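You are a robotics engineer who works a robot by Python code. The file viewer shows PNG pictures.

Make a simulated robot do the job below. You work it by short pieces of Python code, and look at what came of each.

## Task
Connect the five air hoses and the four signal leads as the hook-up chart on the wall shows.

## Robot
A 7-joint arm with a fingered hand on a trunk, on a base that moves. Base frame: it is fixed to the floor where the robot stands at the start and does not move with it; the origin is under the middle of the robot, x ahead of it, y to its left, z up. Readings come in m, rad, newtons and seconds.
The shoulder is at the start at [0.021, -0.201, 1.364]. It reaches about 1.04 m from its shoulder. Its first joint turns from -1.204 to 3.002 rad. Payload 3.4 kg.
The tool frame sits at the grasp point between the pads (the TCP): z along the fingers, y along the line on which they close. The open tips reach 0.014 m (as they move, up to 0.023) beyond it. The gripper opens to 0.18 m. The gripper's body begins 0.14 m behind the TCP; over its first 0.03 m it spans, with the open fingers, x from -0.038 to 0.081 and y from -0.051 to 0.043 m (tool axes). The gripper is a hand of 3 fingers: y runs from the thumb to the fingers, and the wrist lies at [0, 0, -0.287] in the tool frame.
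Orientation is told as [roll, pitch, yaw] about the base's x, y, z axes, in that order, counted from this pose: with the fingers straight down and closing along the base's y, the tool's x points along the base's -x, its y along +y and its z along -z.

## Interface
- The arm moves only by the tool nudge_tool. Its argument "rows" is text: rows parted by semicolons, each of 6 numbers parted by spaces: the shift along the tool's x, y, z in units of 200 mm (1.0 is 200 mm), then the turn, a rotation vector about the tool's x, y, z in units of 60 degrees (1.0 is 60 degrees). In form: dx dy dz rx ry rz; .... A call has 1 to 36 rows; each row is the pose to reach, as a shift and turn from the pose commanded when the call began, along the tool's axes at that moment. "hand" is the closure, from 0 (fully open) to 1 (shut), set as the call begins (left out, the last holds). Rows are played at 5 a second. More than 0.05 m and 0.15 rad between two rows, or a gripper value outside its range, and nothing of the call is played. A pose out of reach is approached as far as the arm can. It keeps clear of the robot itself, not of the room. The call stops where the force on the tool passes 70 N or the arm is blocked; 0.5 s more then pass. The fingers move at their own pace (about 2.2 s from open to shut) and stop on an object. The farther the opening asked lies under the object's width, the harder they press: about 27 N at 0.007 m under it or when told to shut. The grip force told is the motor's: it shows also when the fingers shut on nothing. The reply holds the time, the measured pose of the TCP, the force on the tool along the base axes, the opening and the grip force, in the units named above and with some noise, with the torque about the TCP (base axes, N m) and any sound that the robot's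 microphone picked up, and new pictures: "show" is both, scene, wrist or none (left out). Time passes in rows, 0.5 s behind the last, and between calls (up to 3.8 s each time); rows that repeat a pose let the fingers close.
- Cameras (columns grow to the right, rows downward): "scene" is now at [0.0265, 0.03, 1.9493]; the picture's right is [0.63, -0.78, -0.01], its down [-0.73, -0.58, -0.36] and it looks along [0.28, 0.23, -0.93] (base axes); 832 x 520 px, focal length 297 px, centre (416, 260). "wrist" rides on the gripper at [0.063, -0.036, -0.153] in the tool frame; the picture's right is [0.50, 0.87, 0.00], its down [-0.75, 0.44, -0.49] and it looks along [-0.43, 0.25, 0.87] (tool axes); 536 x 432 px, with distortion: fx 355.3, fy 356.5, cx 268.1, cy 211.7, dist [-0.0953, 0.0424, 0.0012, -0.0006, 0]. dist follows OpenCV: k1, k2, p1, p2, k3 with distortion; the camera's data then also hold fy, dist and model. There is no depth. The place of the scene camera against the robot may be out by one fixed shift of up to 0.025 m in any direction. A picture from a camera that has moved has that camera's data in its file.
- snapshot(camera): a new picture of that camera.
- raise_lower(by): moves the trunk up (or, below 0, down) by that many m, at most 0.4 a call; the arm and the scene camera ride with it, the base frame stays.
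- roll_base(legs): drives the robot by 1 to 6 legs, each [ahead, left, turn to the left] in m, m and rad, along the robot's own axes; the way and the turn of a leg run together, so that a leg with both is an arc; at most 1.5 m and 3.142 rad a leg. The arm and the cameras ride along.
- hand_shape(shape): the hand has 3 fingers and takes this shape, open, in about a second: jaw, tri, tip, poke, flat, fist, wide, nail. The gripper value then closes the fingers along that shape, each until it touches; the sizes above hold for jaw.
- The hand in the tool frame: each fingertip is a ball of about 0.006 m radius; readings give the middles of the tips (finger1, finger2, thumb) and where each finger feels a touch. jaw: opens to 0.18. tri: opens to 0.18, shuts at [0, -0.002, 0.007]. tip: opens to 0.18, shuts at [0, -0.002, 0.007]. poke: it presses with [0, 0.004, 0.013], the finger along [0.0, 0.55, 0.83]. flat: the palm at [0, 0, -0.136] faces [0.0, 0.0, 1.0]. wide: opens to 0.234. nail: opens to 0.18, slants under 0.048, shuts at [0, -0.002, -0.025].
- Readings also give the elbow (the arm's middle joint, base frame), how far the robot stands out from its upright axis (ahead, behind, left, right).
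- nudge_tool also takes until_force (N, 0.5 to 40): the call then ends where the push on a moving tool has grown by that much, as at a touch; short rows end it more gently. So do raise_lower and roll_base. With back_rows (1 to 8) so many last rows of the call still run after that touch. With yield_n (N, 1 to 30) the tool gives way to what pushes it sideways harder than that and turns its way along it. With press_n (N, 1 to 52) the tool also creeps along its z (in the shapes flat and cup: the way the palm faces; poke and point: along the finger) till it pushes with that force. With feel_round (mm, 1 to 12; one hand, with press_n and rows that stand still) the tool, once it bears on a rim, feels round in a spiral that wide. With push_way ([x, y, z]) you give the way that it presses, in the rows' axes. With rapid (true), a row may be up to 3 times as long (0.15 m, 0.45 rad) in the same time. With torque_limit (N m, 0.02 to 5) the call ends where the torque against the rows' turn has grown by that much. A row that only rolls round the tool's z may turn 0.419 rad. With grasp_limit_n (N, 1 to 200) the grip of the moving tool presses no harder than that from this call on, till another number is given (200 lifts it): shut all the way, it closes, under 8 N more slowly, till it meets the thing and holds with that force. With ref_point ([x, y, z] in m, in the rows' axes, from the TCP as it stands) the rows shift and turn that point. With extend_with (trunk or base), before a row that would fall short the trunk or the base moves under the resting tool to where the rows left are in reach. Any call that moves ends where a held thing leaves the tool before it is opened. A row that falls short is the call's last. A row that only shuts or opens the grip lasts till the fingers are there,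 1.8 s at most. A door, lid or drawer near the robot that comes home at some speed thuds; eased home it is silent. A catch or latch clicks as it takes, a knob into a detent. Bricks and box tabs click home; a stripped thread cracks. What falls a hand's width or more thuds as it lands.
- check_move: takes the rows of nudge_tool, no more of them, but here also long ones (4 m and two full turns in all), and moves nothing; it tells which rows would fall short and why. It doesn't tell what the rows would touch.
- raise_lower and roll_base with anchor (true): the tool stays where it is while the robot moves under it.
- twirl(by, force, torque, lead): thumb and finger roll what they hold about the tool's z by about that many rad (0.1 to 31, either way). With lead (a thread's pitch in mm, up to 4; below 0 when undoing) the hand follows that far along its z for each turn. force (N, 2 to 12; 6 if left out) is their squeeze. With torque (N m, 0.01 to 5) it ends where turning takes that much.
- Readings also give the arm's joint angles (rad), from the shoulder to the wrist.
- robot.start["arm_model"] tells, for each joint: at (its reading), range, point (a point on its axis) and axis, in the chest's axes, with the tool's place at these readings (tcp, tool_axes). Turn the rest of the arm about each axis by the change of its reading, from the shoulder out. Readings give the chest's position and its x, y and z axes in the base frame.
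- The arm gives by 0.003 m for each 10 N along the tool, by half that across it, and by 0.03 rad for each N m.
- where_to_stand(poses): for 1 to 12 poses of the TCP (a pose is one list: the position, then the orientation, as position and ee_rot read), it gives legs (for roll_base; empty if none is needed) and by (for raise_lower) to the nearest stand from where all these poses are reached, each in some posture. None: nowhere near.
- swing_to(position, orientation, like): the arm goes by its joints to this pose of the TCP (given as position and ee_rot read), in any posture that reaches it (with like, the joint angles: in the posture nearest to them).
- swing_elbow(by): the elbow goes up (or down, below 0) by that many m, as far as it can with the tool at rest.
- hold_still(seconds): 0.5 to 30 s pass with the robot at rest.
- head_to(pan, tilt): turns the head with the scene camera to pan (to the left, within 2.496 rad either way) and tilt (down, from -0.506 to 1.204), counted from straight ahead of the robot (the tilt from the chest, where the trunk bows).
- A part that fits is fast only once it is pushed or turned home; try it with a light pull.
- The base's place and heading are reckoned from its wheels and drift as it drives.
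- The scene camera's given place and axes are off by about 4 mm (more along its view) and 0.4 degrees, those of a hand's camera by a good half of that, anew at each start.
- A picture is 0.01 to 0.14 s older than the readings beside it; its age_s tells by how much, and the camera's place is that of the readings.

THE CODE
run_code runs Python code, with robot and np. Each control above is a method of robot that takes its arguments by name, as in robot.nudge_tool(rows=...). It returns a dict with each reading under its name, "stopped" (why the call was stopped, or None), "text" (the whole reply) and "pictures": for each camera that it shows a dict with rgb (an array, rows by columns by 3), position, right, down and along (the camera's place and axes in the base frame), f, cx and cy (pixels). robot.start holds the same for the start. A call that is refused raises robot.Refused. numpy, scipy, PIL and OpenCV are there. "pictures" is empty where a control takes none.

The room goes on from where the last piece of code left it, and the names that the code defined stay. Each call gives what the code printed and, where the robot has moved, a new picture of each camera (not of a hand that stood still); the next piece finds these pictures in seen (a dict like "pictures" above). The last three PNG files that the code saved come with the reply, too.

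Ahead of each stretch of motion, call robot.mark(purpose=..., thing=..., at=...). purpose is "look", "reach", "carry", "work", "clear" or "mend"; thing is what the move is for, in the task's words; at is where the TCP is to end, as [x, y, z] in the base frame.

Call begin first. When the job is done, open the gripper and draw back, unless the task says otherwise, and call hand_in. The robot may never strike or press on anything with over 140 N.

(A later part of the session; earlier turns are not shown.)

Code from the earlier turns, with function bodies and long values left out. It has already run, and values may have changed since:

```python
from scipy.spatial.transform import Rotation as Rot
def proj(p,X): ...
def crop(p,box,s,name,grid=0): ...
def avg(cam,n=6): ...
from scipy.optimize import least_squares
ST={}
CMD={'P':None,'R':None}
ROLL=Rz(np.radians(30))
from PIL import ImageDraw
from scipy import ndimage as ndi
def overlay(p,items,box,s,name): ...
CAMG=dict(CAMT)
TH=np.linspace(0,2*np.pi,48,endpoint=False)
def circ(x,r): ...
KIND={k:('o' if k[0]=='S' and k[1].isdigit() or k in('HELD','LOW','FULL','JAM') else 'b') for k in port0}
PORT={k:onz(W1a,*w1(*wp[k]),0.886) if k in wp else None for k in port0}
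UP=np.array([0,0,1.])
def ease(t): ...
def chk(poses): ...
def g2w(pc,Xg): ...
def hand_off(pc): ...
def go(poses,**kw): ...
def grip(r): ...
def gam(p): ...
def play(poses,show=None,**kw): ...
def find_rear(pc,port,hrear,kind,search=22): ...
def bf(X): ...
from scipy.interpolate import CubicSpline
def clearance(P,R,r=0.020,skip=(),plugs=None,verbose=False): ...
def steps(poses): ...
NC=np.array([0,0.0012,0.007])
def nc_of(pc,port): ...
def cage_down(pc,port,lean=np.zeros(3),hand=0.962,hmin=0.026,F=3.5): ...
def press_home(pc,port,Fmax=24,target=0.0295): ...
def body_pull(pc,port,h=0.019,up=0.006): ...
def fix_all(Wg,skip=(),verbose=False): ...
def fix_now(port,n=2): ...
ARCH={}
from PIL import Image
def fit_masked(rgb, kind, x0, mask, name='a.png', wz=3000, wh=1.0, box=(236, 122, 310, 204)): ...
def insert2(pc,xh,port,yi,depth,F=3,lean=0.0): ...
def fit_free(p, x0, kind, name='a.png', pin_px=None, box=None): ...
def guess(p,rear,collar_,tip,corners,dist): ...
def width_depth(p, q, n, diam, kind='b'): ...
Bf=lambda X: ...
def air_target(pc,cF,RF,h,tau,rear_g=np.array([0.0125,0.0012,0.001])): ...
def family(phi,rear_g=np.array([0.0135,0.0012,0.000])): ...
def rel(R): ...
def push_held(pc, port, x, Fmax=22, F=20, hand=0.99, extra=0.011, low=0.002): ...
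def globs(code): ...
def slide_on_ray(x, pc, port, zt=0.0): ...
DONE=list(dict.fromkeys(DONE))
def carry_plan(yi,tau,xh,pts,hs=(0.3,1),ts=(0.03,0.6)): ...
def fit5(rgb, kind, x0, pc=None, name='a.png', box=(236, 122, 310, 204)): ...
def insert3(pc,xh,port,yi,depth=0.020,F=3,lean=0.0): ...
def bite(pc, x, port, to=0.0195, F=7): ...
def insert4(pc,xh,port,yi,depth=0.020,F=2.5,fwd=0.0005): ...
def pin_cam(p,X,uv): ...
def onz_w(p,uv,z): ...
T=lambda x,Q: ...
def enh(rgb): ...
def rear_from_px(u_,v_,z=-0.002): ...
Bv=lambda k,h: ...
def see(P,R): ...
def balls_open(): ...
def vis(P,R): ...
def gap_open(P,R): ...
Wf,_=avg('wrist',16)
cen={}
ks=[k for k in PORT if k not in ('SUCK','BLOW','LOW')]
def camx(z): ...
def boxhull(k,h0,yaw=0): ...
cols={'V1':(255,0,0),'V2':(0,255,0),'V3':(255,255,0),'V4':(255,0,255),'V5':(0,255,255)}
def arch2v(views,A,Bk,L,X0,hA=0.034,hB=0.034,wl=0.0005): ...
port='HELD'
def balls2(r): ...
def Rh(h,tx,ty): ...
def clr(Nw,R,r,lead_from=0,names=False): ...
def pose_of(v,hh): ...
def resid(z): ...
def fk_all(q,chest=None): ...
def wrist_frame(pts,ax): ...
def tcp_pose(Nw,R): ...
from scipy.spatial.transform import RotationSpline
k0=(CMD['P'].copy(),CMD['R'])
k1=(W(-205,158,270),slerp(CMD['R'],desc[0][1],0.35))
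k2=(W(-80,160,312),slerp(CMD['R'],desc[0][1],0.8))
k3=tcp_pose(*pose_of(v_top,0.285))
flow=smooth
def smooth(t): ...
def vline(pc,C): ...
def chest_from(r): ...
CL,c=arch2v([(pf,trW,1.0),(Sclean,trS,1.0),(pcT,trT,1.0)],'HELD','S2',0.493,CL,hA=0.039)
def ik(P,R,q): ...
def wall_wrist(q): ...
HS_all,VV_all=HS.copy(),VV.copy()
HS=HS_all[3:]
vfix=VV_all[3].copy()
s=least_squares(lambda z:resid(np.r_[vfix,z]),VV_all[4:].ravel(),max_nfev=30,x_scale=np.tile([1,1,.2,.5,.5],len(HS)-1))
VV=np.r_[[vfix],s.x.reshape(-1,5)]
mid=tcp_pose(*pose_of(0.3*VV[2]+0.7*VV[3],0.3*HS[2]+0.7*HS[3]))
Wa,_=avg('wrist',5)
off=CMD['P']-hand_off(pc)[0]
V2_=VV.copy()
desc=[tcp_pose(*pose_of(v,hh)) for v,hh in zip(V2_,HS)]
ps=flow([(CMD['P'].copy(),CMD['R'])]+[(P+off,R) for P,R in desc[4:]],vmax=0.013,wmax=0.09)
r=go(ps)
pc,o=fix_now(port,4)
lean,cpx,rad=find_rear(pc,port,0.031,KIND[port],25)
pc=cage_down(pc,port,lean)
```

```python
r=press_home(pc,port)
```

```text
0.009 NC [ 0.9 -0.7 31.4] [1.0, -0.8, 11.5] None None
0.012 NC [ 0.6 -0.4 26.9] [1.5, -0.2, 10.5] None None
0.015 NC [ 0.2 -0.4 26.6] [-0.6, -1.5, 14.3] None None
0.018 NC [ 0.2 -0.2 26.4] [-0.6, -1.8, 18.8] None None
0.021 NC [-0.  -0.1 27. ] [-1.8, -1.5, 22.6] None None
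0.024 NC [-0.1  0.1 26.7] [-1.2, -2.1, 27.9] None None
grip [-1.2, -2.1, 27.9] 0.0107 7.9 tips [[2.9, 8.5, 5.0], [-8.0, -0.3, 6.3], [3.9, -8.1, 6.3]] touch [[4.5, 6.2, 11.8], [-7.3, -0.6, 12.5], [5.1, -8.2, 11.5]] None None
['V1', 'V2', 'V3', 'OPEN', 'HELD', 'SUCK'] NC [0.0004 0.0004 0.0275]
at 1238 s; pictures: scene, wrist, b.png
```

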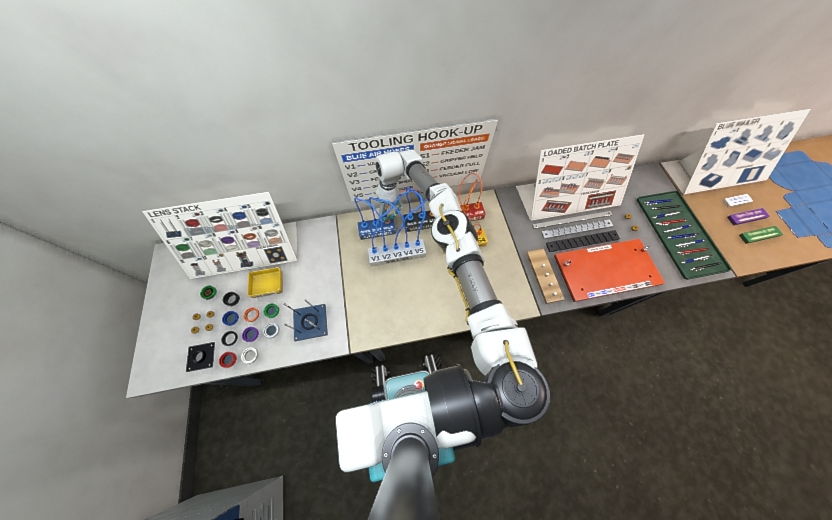

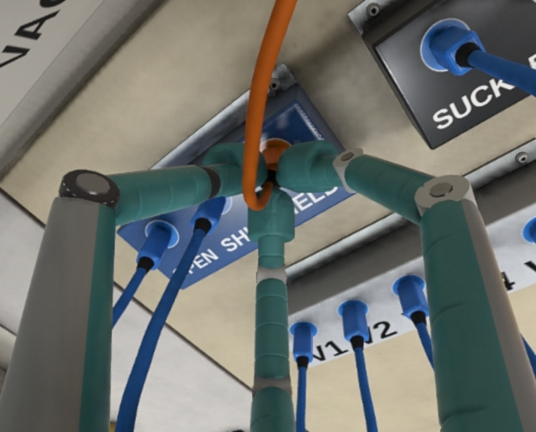

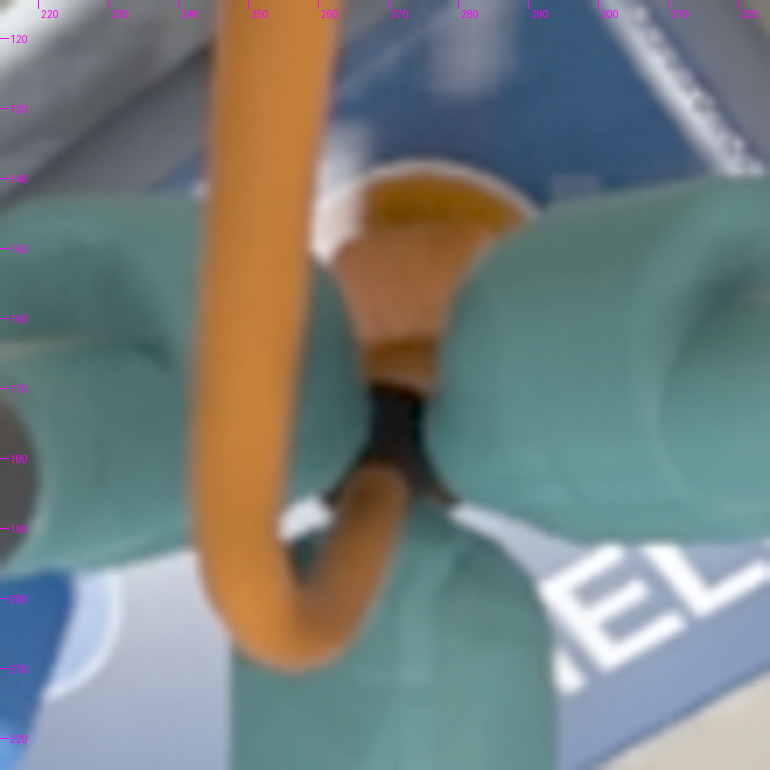

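```python
R_=CMD['R'];Pz=np.r_[CMD['P'][:2],ST['P'][2]]
r=play([(0.5*(Pz+CMD['P']),R_),(Pz+0.003*UP,R_),(Pz+0.004*UP,R_)]);grip(r)
r=play([(Pz+0.004*UP,R_)],hand=0.88);grip(r)
pc,o=fix_now(port,6);lean,cpx,rad=find_rear(pc,port,0.026,KIND[port],25);print(list(o),'lean',lean,'NC',nc_of(pc,port))
cc=lambda h:proj(pc,Bv(port,h)+np.c_[circ(0,0.00482)[:,1:],np.zeros(48)])
overlay(gam(pc),[('hull',cc(0.026),(0,255,255)),('hull',cc(0.031),(255,0,255)),('hull',proj(pc,Bv(port,0)+np.c_[circ(0,0.0118)[:,1:],np.zeros(48)]),(0,255,0))],(225,115,325,215),8,'a.png')
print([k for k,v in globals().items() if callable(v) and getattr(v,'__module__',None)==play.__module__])
```

```text
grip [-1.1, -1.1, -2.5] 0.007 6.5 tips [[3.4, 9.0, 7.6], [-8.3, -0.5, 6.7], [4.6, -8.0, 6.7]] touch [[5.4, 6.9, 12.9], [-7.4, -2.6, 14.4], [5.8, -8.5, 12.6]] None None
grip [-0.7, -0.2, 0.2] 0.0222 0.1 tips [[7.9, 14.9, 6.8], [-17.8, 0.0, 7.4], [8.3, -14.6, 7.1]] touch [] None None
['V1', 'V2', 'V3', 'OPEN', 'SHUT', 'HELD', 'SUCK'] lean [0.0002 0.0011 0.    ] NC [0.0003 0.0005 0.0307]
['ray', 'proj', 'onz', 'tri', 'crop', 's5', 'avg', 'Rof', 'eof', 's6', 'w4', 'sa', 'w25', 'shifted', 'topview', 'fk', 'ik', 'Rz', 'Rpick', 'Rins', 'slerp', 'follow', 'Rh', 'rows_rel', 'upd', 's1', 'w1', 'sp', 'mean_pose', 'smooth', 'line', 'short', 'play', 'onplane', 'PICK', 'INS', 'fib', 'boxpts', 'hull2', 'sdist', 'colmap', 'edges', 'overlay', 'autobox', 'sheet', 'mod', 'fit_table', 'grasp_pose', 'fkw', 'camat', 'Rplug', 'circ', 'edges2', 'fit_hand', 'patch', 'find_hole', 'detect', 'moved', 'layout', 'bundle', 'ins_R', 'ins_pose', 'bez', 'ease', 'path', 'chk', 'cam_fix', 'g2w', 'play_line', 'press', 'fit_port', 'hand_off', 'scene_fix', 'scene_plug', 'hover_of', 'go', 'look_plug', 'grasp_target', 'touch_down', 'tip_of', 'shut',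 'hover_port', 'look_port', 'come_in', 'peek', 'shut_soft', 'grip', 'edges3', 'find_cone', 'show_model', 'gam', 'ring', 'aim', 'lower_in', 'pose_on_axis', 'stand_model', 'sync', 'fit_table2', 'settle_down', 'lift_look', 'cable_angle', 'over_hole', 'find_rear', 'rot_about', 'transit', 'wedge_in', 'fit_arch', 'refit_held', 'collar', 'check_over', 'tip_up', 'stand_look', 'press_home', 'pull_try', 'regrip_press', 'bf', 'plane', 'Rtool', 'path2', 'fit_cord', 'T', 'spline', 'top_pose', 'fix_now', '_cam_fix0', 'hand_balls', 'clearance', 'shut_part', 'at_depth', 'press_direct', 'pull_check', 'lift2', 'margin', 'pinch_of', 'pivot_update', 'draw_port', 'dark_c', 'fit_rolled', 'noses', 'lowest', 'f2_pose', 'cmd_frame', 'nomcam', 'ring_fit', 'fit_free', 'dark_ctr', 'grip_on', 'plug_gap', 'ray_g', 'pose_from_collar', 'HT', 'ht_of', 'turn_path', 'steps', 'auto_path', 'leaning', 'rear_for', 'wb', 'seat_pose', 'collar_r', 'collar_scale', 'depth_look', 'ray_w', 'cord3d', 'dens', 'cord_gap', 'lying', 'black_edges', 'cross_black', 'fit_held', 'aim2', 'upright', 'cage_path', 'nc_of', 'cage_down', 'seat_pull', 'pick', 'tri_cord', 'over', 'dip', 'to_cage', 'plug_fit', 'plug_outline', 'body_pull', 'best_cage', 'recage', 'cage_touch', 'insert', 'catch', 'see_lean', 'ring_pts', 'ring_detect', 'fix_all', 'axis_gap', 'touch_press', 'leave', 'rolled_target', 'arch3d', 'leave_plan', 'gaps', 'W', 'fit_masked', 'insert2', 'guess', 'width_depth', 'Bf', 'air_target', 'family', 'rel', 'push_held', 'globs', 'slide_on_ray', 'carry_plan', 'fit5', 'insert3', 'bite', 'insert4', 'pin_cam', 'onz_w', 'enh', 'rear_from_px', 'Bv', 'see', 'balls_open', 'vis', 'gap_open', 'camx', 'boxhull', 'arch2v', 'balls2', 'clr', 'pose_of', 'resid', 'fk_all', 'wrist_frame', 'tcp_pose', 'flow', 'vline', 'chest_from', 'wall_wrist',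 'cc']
at 1240 s; pictures: scene, wrist, a.png
```

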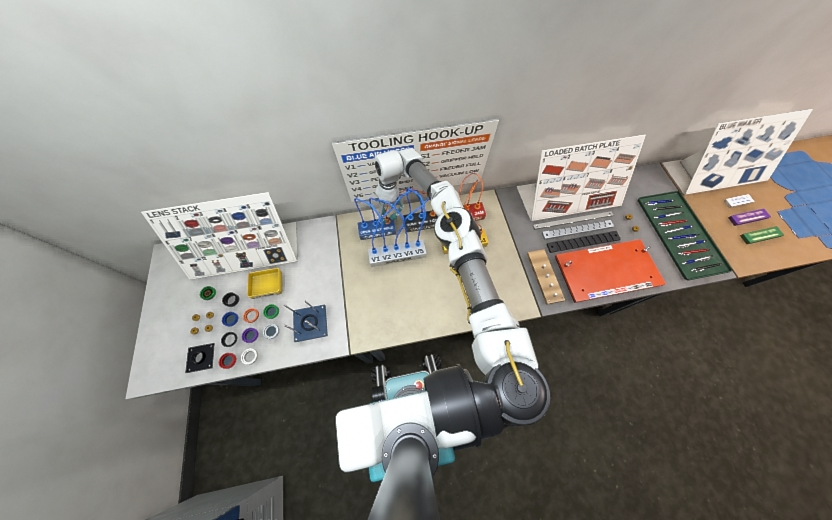

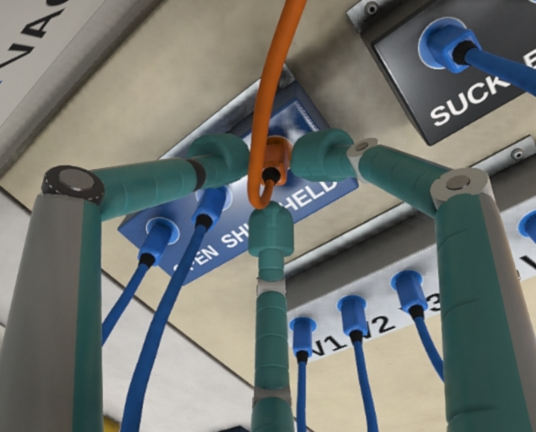

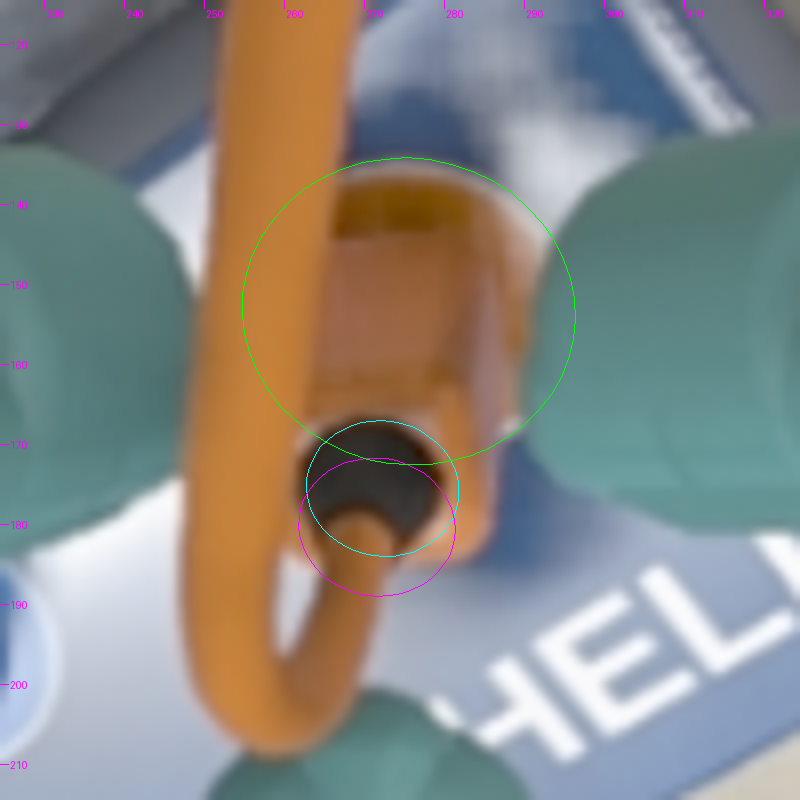

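```python
G=CMD['R'];N0=g2w(pc,NC)
for hh in (0.0307,0.018): print(clr(PORT[port]+hh*UP,G,0.017,10,names=True),clearance(*tcp_pose(PORT[port]+hh*UP,G),0.017))
for yw in (-0.45,):
    overlay(gam(pc),[('hull',proj(pc,boxhull(port,0.0,yw)),(0,255,0)),('hull',proj(pc,boxhull(port,0.005,yw)),(255,0,255)),('hull',proj(pc,Bv(port,0)+np.c_[circ(0,0.0118)[:,1:],np.zeros(48)]),(0,255,255))],(240,125,310,200),11,'a.png')
```

```text
V3 palm 68 | V1 palm 11 | V5 f1 mid 20 | V4 palm 11 | V2 palm 48 | wall camera 20 | lead th thimble 14 (0.0185, 'f2 thimble / SHUT')
V3 palm 65 | V1 palm 10 | V5 palm 19 | V4 palm 12 | V2 palm 49 | wall camera 20 | lead th thimble 23 (0.0103, 'f1 nose / block')
at 1240 s; pictures: a.png
```

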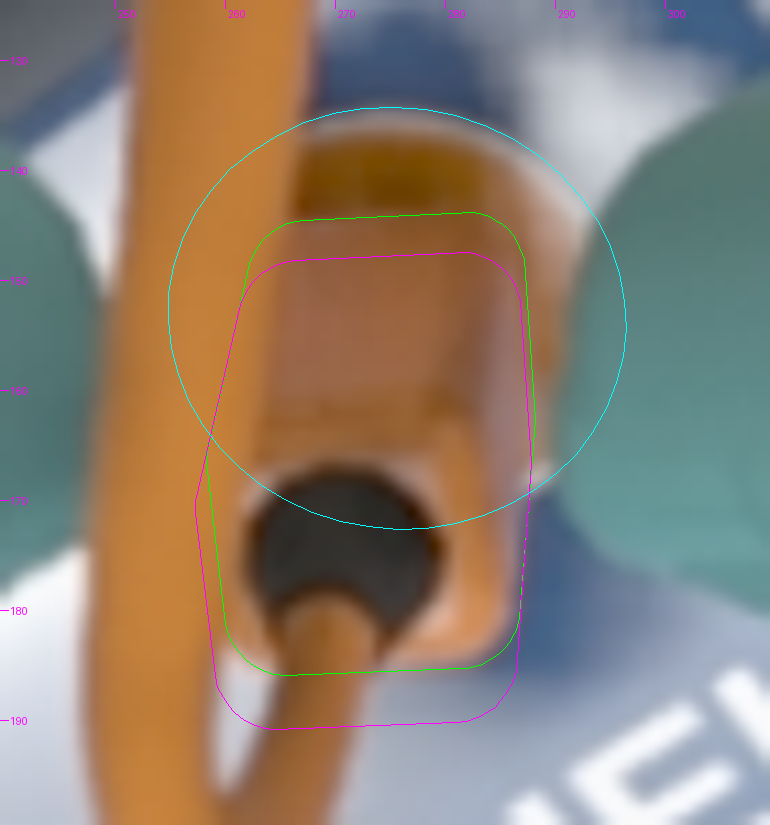

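```python
r=body_pull(pc,port,h=0.019,up=0.0055)
pc,o=fix_now(port,4);print(list(o),'NC',nc_of(pc,port))
overlay(gam(pc),[('hull',proj(pc,boxhull(port,0.0,-0.45)),(0,255,0)),('hull',proj(pc,boxhull(port,0.005,-0.45)),(255,0,255)),('hull',proj(pc,Bv(port,0)+np.c_[circ(0,0.0118)[:,1:],np.zeros(48)]),(0,255,255))],(240,125,310,205),10,'b.png')
```

```text
clear (0.011, 'f1 nose / block')
grip [0.9, 2.2, 0.7] 0.0176 10.9 tips [[5.5, 9.9, 6.5], [-11.0, -0.7, 6.6], [6.4, -11.2, 6.3]] touch [[6.0, 5.9, 5.6], [-6.4, -0.8, 6.1], [5.7, -7.8, 6.0]] None None
grip [-0.1, 1.1, -7.6] 0.017 10.9 tips [[6.3, 11.0, 6.7], [-10.0, -0.2, 5.8], [6.4, -11.2, 6.3]] touch [[5.6, 6.7, 6.9], [-6.4, 0.0, 6.9], [6.3, -7.9, 6.2]] None None
rose [-1.2 -0.5  0.3]
['V1', 'V2', 'V3', 'OPEN', 'SHUT', 'SUCK'] NC [-0.0011 -0.0009  0.0204]
at 1244 s; pictures: scene, wrist, a.png, b.png
```

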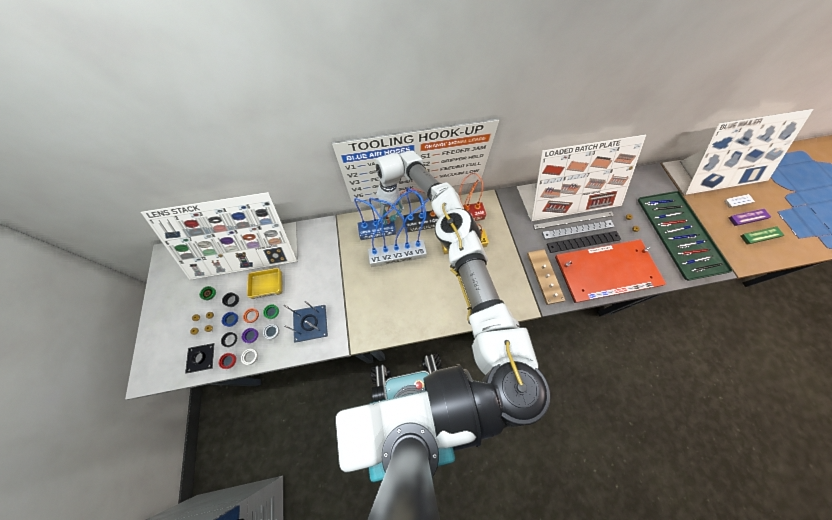

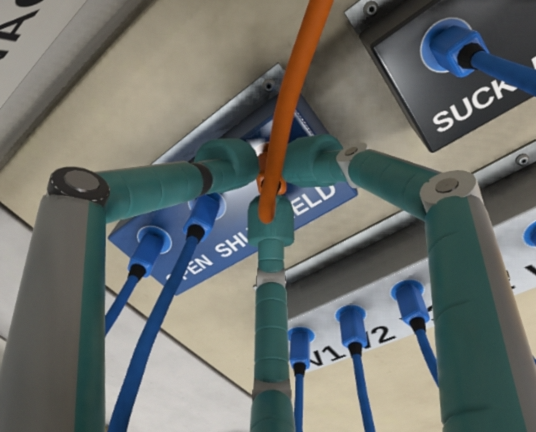

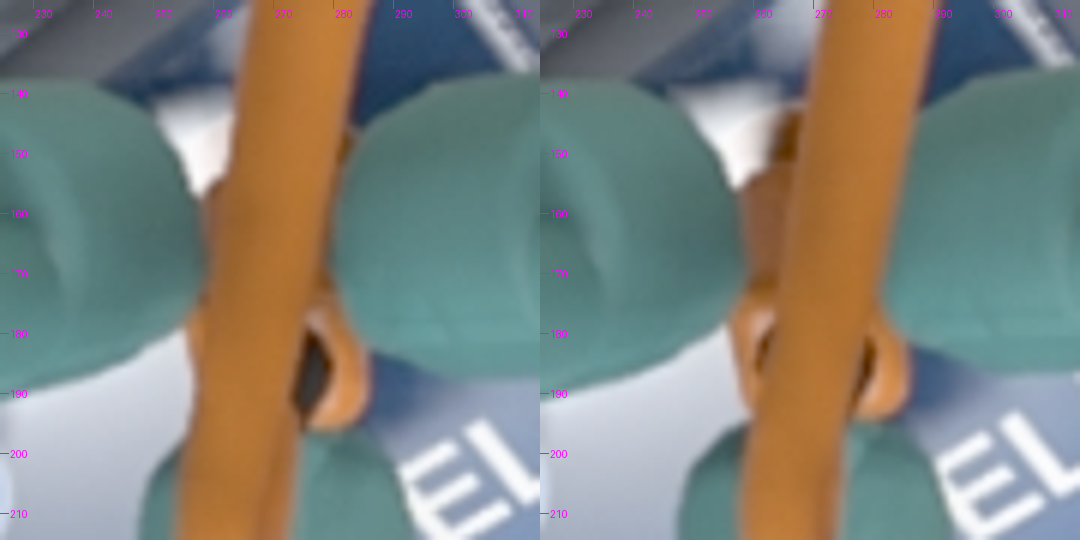

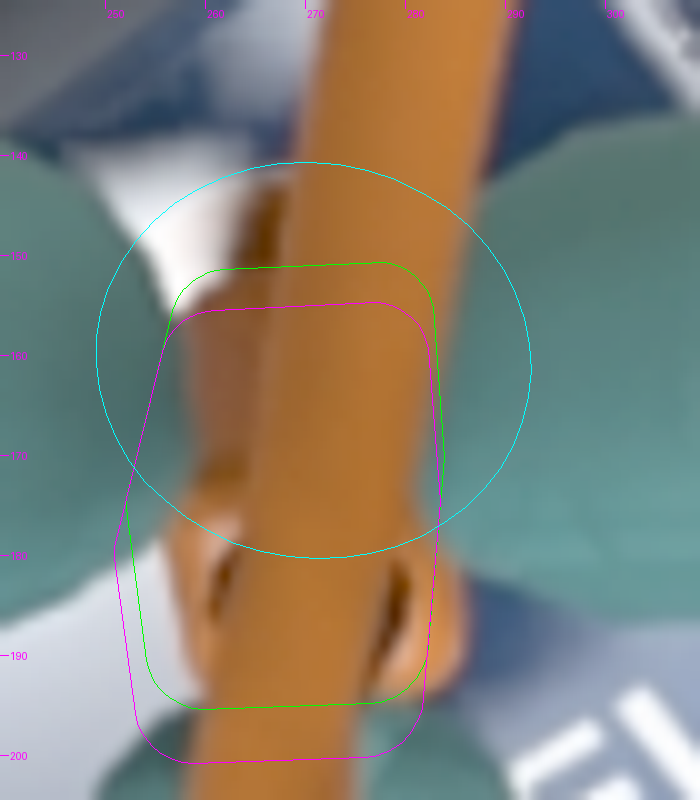

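```python
DONE.append('HELD')
R_=CMD['R'];Pn=CMD['P']-0.0055*UP
robot.mark(purpose='clear',thing='plug of the S2 lead in GRIPPER HELD',at=(Pn+0.027*UP).tolist())
r=play([(Pn,R_)]);print(r['force'])
r=play([(Pn,R_)],hand=0.86,grasp_limit_n=9);grip(r)
r=play([(Pn+h*UP,R_) for h in (0.007,0.017,0.027)]);grip(r)
pc,o=fix_now(port,6);print(list(o),'NC',nc_of(pc,port))
overlay(gam(pc),[('hull',proj(pc,boxhull(port,0.0,-0.45)),(0,255,0)),('hull',proj(pc,boxhull(port,0.005,-0.45)),(255,0,255)),('hull',proj(pc,Bv(port,0)+np.c_[circ(0,0.0118)[:,1:],np.zeros(48)]),(0,255,255))],(235,115,315,200),10,'b.png')
overlay(gam(pc),[('pts',vline(pc,C),cols[k]) for k,C in ARCH.items()]+[('pts',vline(pc,CL-0.004*UP*np.exp(-np.arange(len(CL))/4.)[:,None]),(255,255,255))],(100,0,536,330),3,'a.png')
```

```text
[-1.1, 0.3, 2.5]
grip [0.1, 0.1, -0.5] 0.026 0.0 tips [[9.0, 16.8, 7.7], [-18.3, -0.7, 6.8], [9.3, -15.4, 7.3]] touch [] None None
grip [0.4, 0.3, -0.9] 0.0264 0.2 tips [[9.5, 17.4, 7.8], [-18.3, -0.7, 6.8], [9.4, -16.2, 6.6]] touch [] None None
['V1', 'V2', 'V3', 'OPEN', 'HELD', 'SUCK'] NC [-0.0006 -0.0008  0.0446]
at 1247 s; pictures: scene, wrist, b.png, a.png
```

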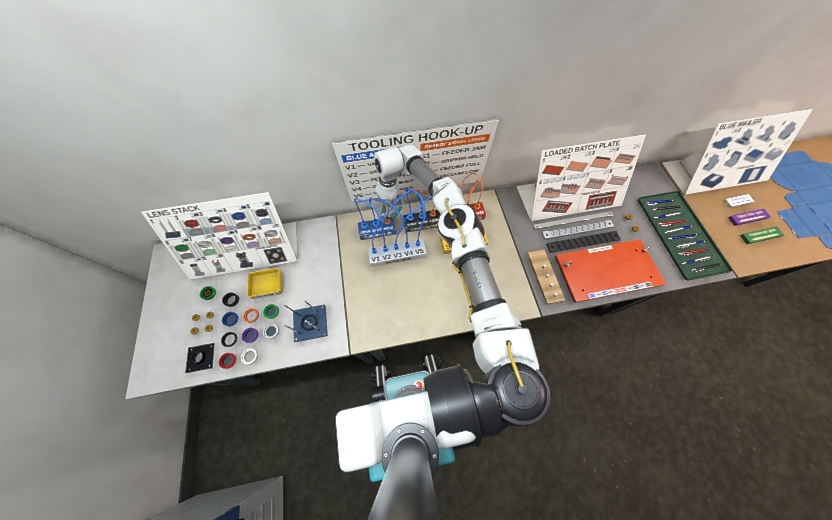

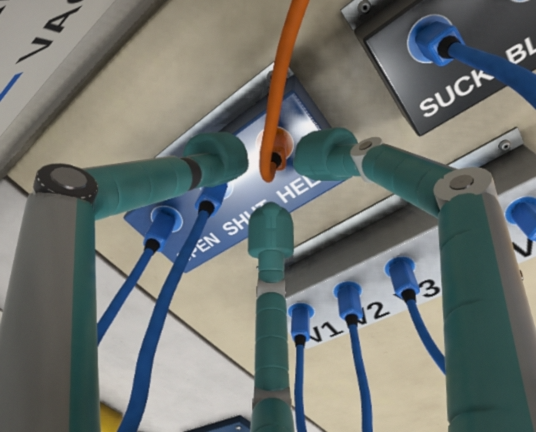

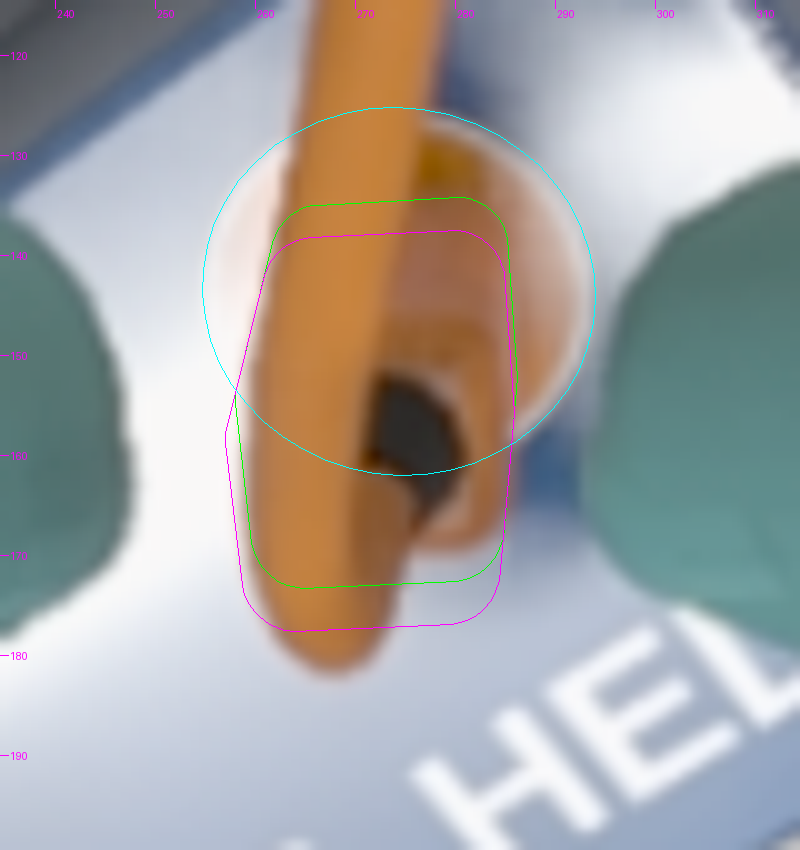

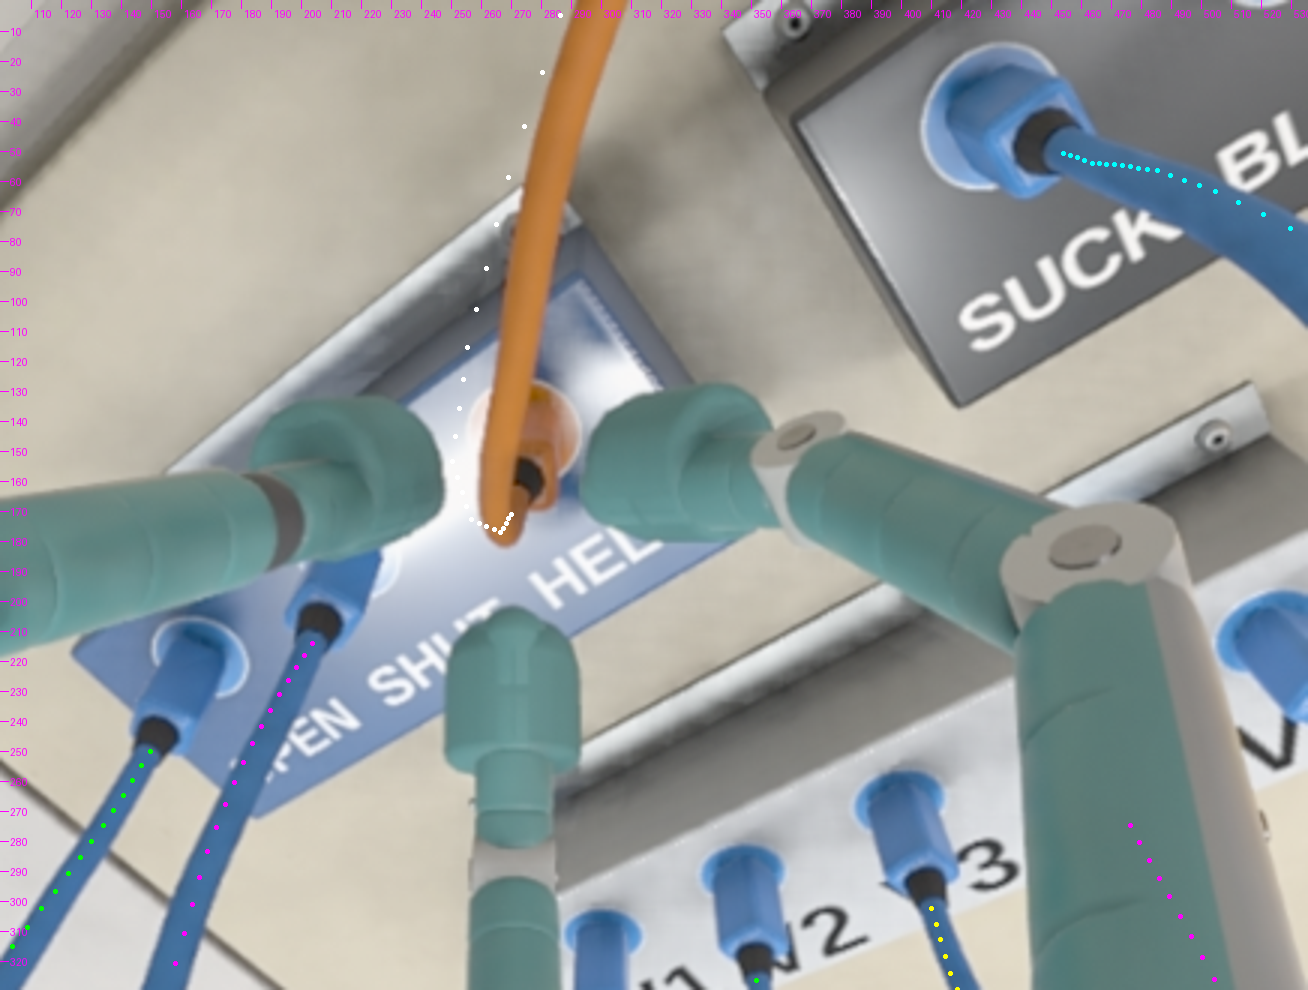

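```python
off=CMD['P']-hand_off(pc)[0];print(off)
V3_=VV.copy();V3_[3,1]-=0.25;V3_[4,1]-=0.3;V3_[5,1]-=0.2
dsc=[tcp_pose(*pose_of(v,hh)) for v,hh in zip(V3_,HS)]
up1=[(P+off,R) for P,R in dsc[4::-1]]
Hsv=HS;k_210=tcp_pose(*pose_of(VV_all[2],HS_all[2]))
keys=[(CMD['P'].copy(),CMD['R'])]+up1+[(k_210[0]+off,k_210[1]),k3,k2]
def flow2(keys,dens_,n):
    # as flow, with shorter rows where dens_ is high
    Ps=np.array([k[0] for k in keys]);Rs=Rot.from_matrix(np.array([k[1] for k in keys]))
    d=np.linalg.norm(np.diff(Ps,axis=0),axis=1)+0.12*(Rs[1:]*Rs[:-1].inv()).magnitude();s=np.r_[0,np.cumsum(d)];u=np.r_[0,np.cumsum(d*np.array(dens_))]
    cs=CubicSpline(s,Ps,bc_type='natural');rs=RotationSpline(s,Rs)
    from scipy.interpolate import PchipInterpolator
    m=PchipInterpolator(u/u[-1],s)
    return [(cs(m(ease(t))),rs(float(m(ease(t)))).as_matrix()) for t in np.linspace(0,1,n+1)[1:]]
ps=flow2(keys,[2,2,2,1.8,1.6,1.3,1,1],20);print(steps(ps),chk(ps))
for P,R in ps: print((bf(P)*1000-[0,0,891.7]).round(),clr(P-off+R@ROLL.T@NC,R,0.0194,names=True))
```

```text
[ 0.0017 -0.0009  0.003 ]
(np.float64(0.037), 0.083) every row is in reach
[  1. 192.  59.] V3 palm 71 | V1 palm 9 | V5 f1 mid 18 | V4 palm 10 | V2 palm 47 | wall camera 20 | lead th thimble 5
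[ -0. 192.  64.] V3 palm 71 | V1 palm 7 | V5 f1 mid 17 | V4 palm 10 | V2 palm 47 | wall camera 20 | lead th thimble 3
[ -1. 191.  71.] V3 f2 mid 70 | V1 palm 6 | V5 f1 mid 14 | V4 palm 11 | V2 palm 46 | wall camera 20 | lead th thimble 2
[ -2. 190.  79.] V3 f2 mid 66 | V1 palm 6 | V5 f1 mid 11 | V4 palm 11 | V2 palm 45 | wall camera 20 | lead th thimble 4
[ -1. 191.  87.] V3 f2 mid 63 | V1 palm 9 | V5 f1 mid 8 | V4 palm 11 | V2 f2 prox 44 | wall camera 20 | lead f1 thimble 10
[  1. 194.  97.] V3 f2 mid 63 | V1 palm 14 | V5 f1 mid 5 | V4 palm 11 | V2 f2 prox 41 | wall camera 20 | lead f1 thimble 8
[  6. 196. 107.] V3 f2 mid 64 | V1 f2 prox 13 | V5 f1 mid 6 | V4 f2 prox 10 | V2 f2 prox 40 | wall camera 20 | lead f1 thimble 9
[ 11. 196. 118.] V3 f2 mid 65 | V1 f2 prox 11 | V5 f1 mid 9 | V4 f2 prox 9 | V2 f2 prox 40 | wall camera 19 | lead f1 thimble 14
[ 17. 195. 133.] V3 f2 mid 67 | V1 f2 prox 10 | V5 f1 mid 15 | V4 f2 prox 9 | V2 f2 prox 42 | wall camera 19 | lead f1 thimble 24
[ 23. 191. 150.] V3 f2 mid 72 | V1 f2 mid 9 | V5 f1 mid 25 | V4 f2 prox 10 | V2 f2 mid 45 | wall camera 19 | lead f1 thimble 38
[ 29. 187. 169.] V3 f2 mid 77 | V1 f2 mid 11 | V5 f1 mid 36 | V4 f2 prox 12 | V2 f2 mid 49 | wall camera 20 | lead f1 thimble 56
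[ 35. 181. 190.] V3 f2 mid 87 | V1 f2 mid 19 | V5 f1 thimble 46 | V4 f2 mid 17 | V2 f2 mid 58 | wall camera 20 | lead f1 thimble 76
[ 40. 173. 217.] V3 f2 mid 100 | V1 f2 mid 35 | V5 f2 thimble 52 | V4 f2 mid 31 | V2 f2 mid 72 | wall camera 19 | lead f2 nose 102
[ 37. 168. 253.] V3 f2 mid 121 | V1 f2 thimble 54 | V5 f2 thimble 57 | V4 f2 mid 54 | V2 f2 mid 88 | wall camera 25 | lead f2 nose 136
[ 23. 166. 287.] V3 f2 thimble 132 | V1 f2 thimble 68 | V5 f2 thimble 69 | V4 f2 thimble 65 | V2 f2 thimble 94 | wall camera 42 | lead f2 nose 171
[  2. 164. 305.] V3 f2 thimble 134 | V1 f2 thimble 75 | V5 f2 thimble 75 | V4 f2 thimble 64 | V2 f2 thimble 93 | wall camera 69 | lead f2 nose 194
[-22. 163. 312.] V3 f2 thimble 129 | V1 f2 thimble 76 | V5 f2 thimble 77 | V4 f2 thimble 58 | V2 f2 thimble 88 | wall f1 thimble 97 | lead f2 nose 208
[-46. 162. 314.] V3 f2 thimble 124 | V1 f2 thimble 77 | V5 f1 thimble 76 | V4 f2 thimble 53 | V2 f2 thimble 85 | wall f1 thimble 121 | lead f2 nose 218
[-65. 161. 313.] V3 f2 thimble 121 | V1 f2 nose 79 | V5 f1 thimble 75 | V4 f2 thimble 51 | V2 f2 thimble 84 | wall f1 thimble 142 | lead f2 nose 226
[-80. 160. 312.] V3 f2 thimble 120 | V1 f2 nose 83 | V5 f1 thimble 76 | V4 f2 nose 53 | V2 th thimble 84 | wall th thimble 156 | lead f1 nose 232
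at 1247 s; pictures: scene, wrist
```

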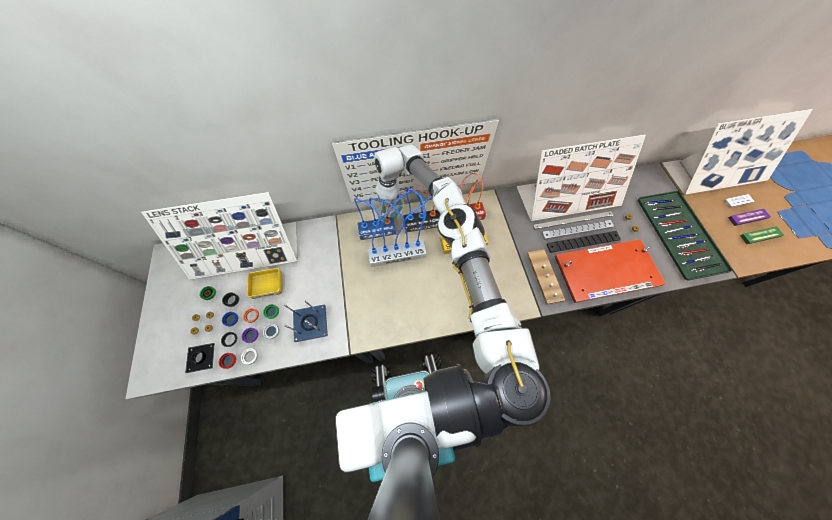

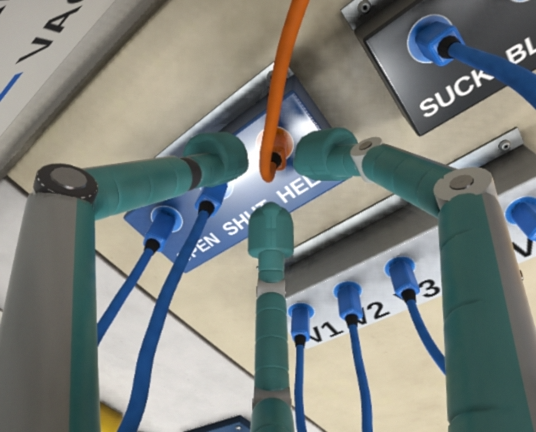

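```python
robot.mark(purpose='clear',thing='hand clear of the hoses and leads',at=k0[0].tolist())
r=play(ps);grip(r);print(r['elbow'])
if not r['stopped']:
    ps2=flow([(CMD['P'].copy(),CMD['R']),k1,k0],vmax=0.045,wmax=0.14);t=chk(ps2);print(len(ps2),t,[gap_open(*q)[0] for q in ps2])
    if t.startswith('every'):
        r=play(ps2,hand=0.0);grip(r);print(r['elbow'])
Wz,_=avg('wrist',12);Sz,_=avg('scene',8)
Image.fromarray(Wz['rgb']).resize((1608,1296),Image.BICUBIC).save('a.png')
crop(Sz,(330,150,520,290),7,'b.png',10)
```

```text
grip [0.6, -0.8, -0.5] 0.0267 0.0 tips [[9.5, 17.4, 7.8], [-18.3, -0.7, 6.8], [9.4, -16.2, 6.6]] touch [] None None
[0.459, -0.0218, 1.5251]
8 every row is in reach [72, 74, 76, 81, 87, 93, 98, 103]
grip [0.7, -0.3, -0.1] 0.1789 0.1 tips [[47.7, 83.0, 7.0], [-96.4, 0.5, 7.2], [48.3, -83.5, 7.2]] touch [] None None
[0.4877, 0.2248, 1.482]
at 1255 s; pictures: scene, wrist, a.png, b.png
```

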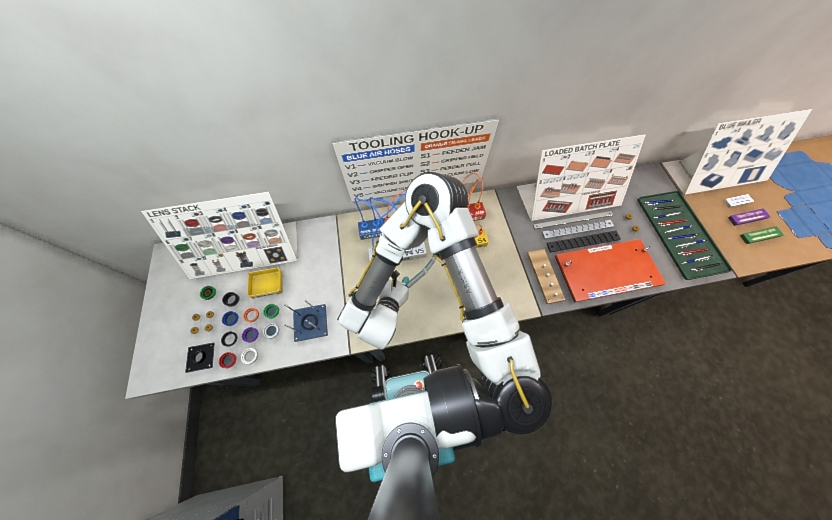

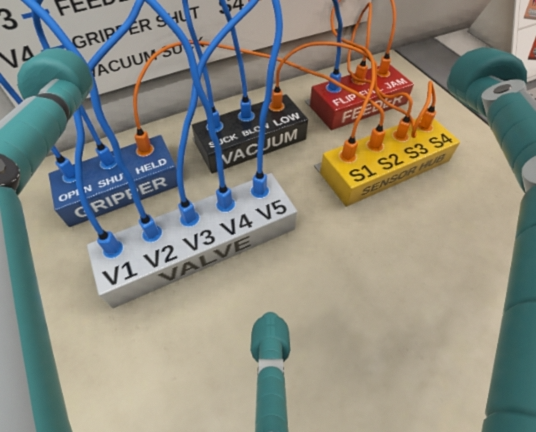

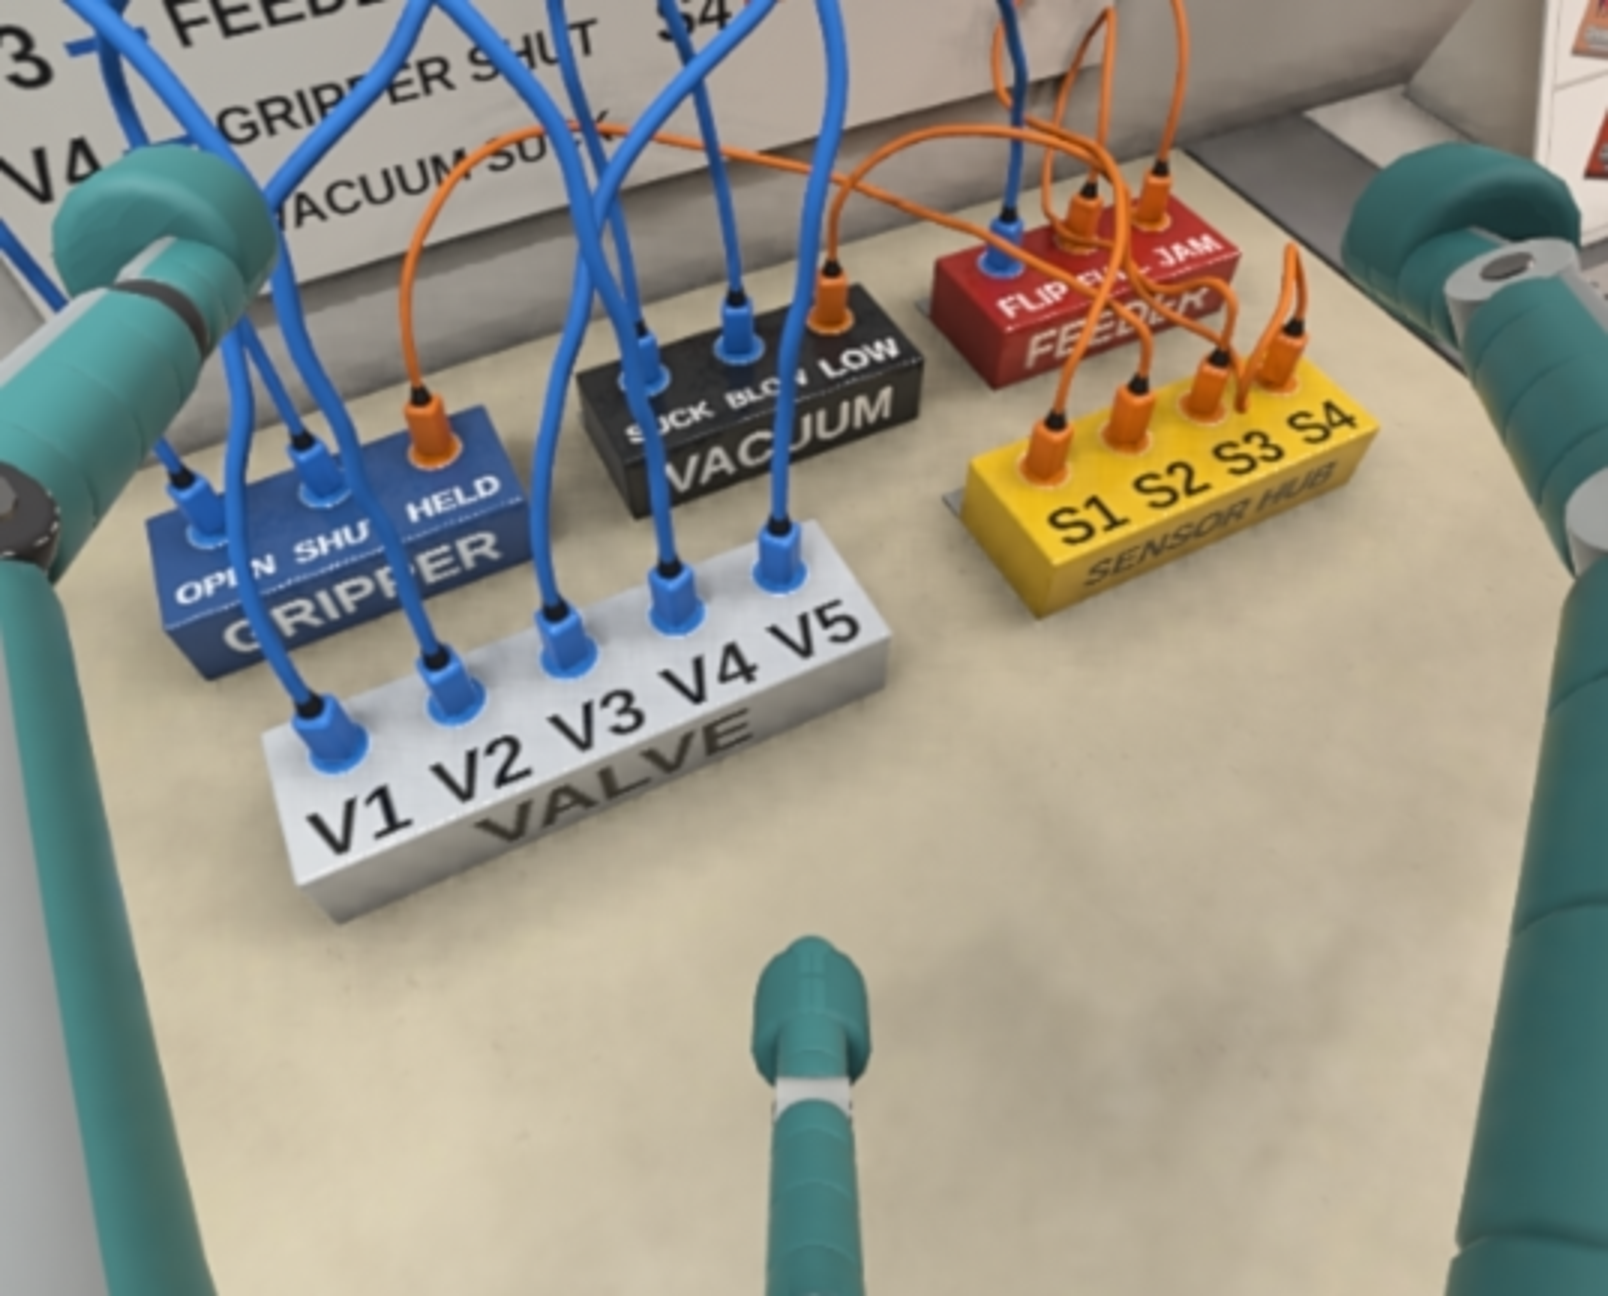

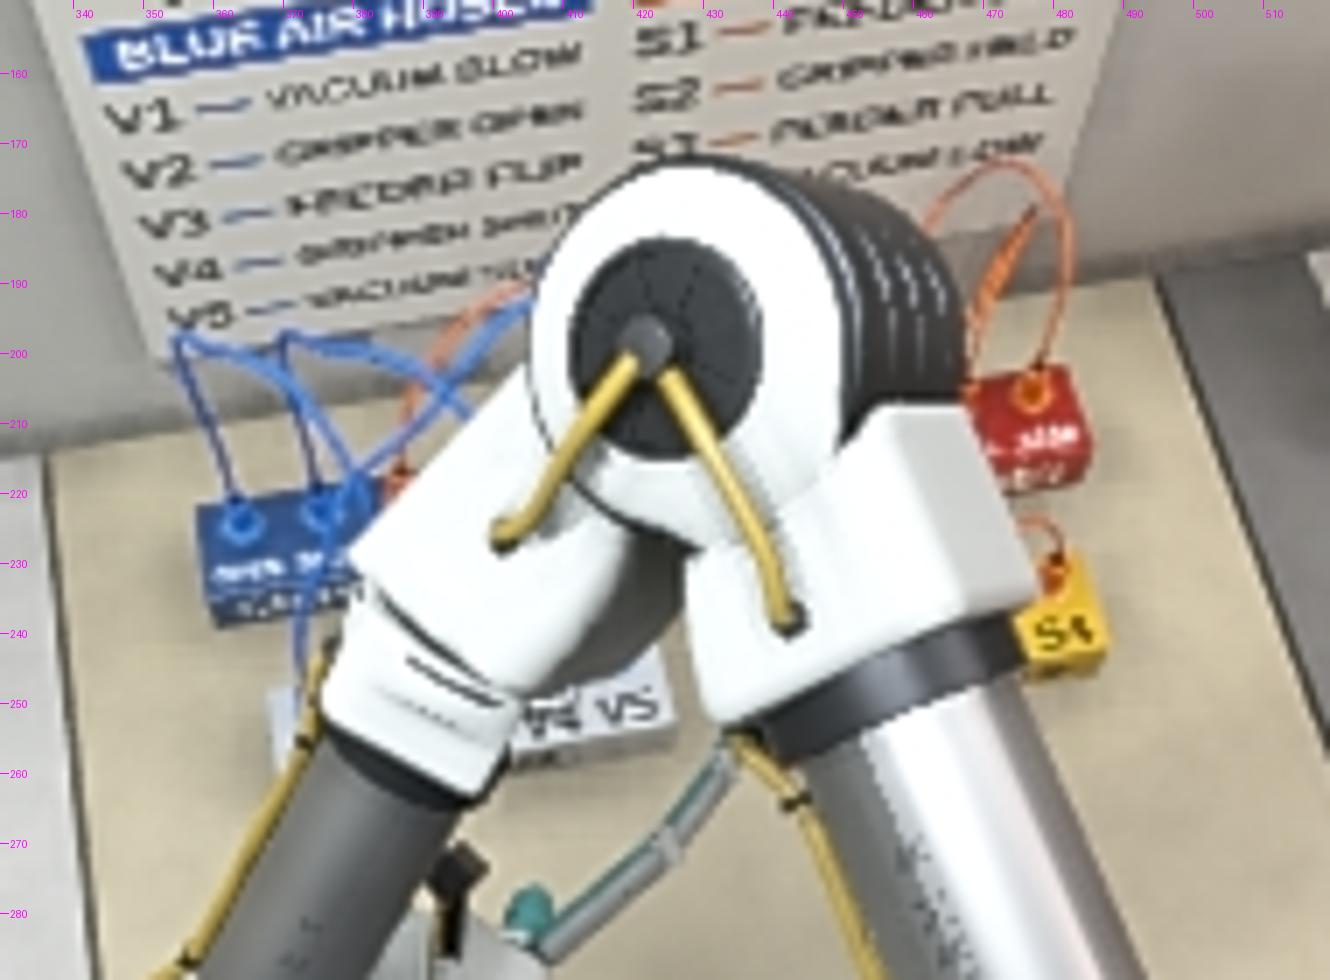

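```python
Wz,_=avg('wrist',16);Wf_old=Wf;Wf=Wz
a=ndi.gaussian_filter(Wz['rgb'].astype(float),(0.5,0.5,0));cen2={}
Y,X_=np.mgrid[:a.shape[0],:a.shape[1]];v=a.max(2);vs=ndi.gaussian_filter(v,1.0)
for k,X in PORT.items():
    g=cen[k]+[2,-1.2];m=np.hypot(X_-g[0],Y-g[1])<5
    i,j=np.unravel_index(np.argmin(np.where(m,vs,999)),v.shape)
    w=np.clip(v[i,j]+45-v,0,None)*(np.hypot(X_-j,Y-i)<4.2);cen2[k]=np.array([(w*X_).sum(),(w*Y).sum()])/w.sum()
s=least_squares(lambda z:np.r_[np.concatenate([proj(camx(z),PORT[k]+0.0295*UP)[0]-cen2[k] for k in ks]),z[:3]/0.01,z[3:]/0.03],np.zeros(6),loss='soft_l1',f_scale=0.4,x_scale=[1e-3]*6);pz=camx(s.x)
out={}
for k in PORT:
    g=proj(pz,PORT[k]+0.0295*UP)[0];d=(proj(pz,PORT[k]+0.0305*UP)[0]-g);out[k]=round(float((cen2[k]-g)@d/(d@d)),1)
print(out)
tiles=[]
for k in PORT:
    g=proj(pz,PORT[k]+0.012*UP)[0].round().astype(int)
    tiles.append(crop(gam(Wz),(g[0]-17,g[1]-21,g[0]+17,g[1]+17),7,'a.png'))
im=Image.new('RGB',(tiles[0].width*6,tiles[0].height*3));d=ImageDraw.Draw(im)
for i,(t,k) in enumerate(zip(tiles,PORT)):
    im.paste(t,(i%6*t.width,i//6*t.height));d.text((i%6*t.width+3,i//6*t.height+3),k,fill=(255,0,0))
im.save('a.png')
Image.fromarray(robot.start['pictures']['scene']['rgb']).resize((1248,780),Image.BICUBIC).save('b.png')
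Image.fromarray(Sz['rgb']).resize((1248,780),Image.BICUBIC).save('c.png')
```

```text
{'V1': 0.5, 'V2': -0.9, 'V3': -0.1, 'V4': -0.8, 'V5': -0.7, 'S1': -0.5, 'S2': 1.2, 'S3': -0.1, 'S4': 1.3, 'OPEN': 1.3, 'SHUT': -0.5, 'HELD': 1.5, 'SUCK': -0.2, 'BLOW': -0.6, 'LOW': -0.7, 'FLIP': -0.4, 'FULL': 0.4, 'JAM': -0.1}
at 1255 s; pictures: a.png, b.png, c.png
```

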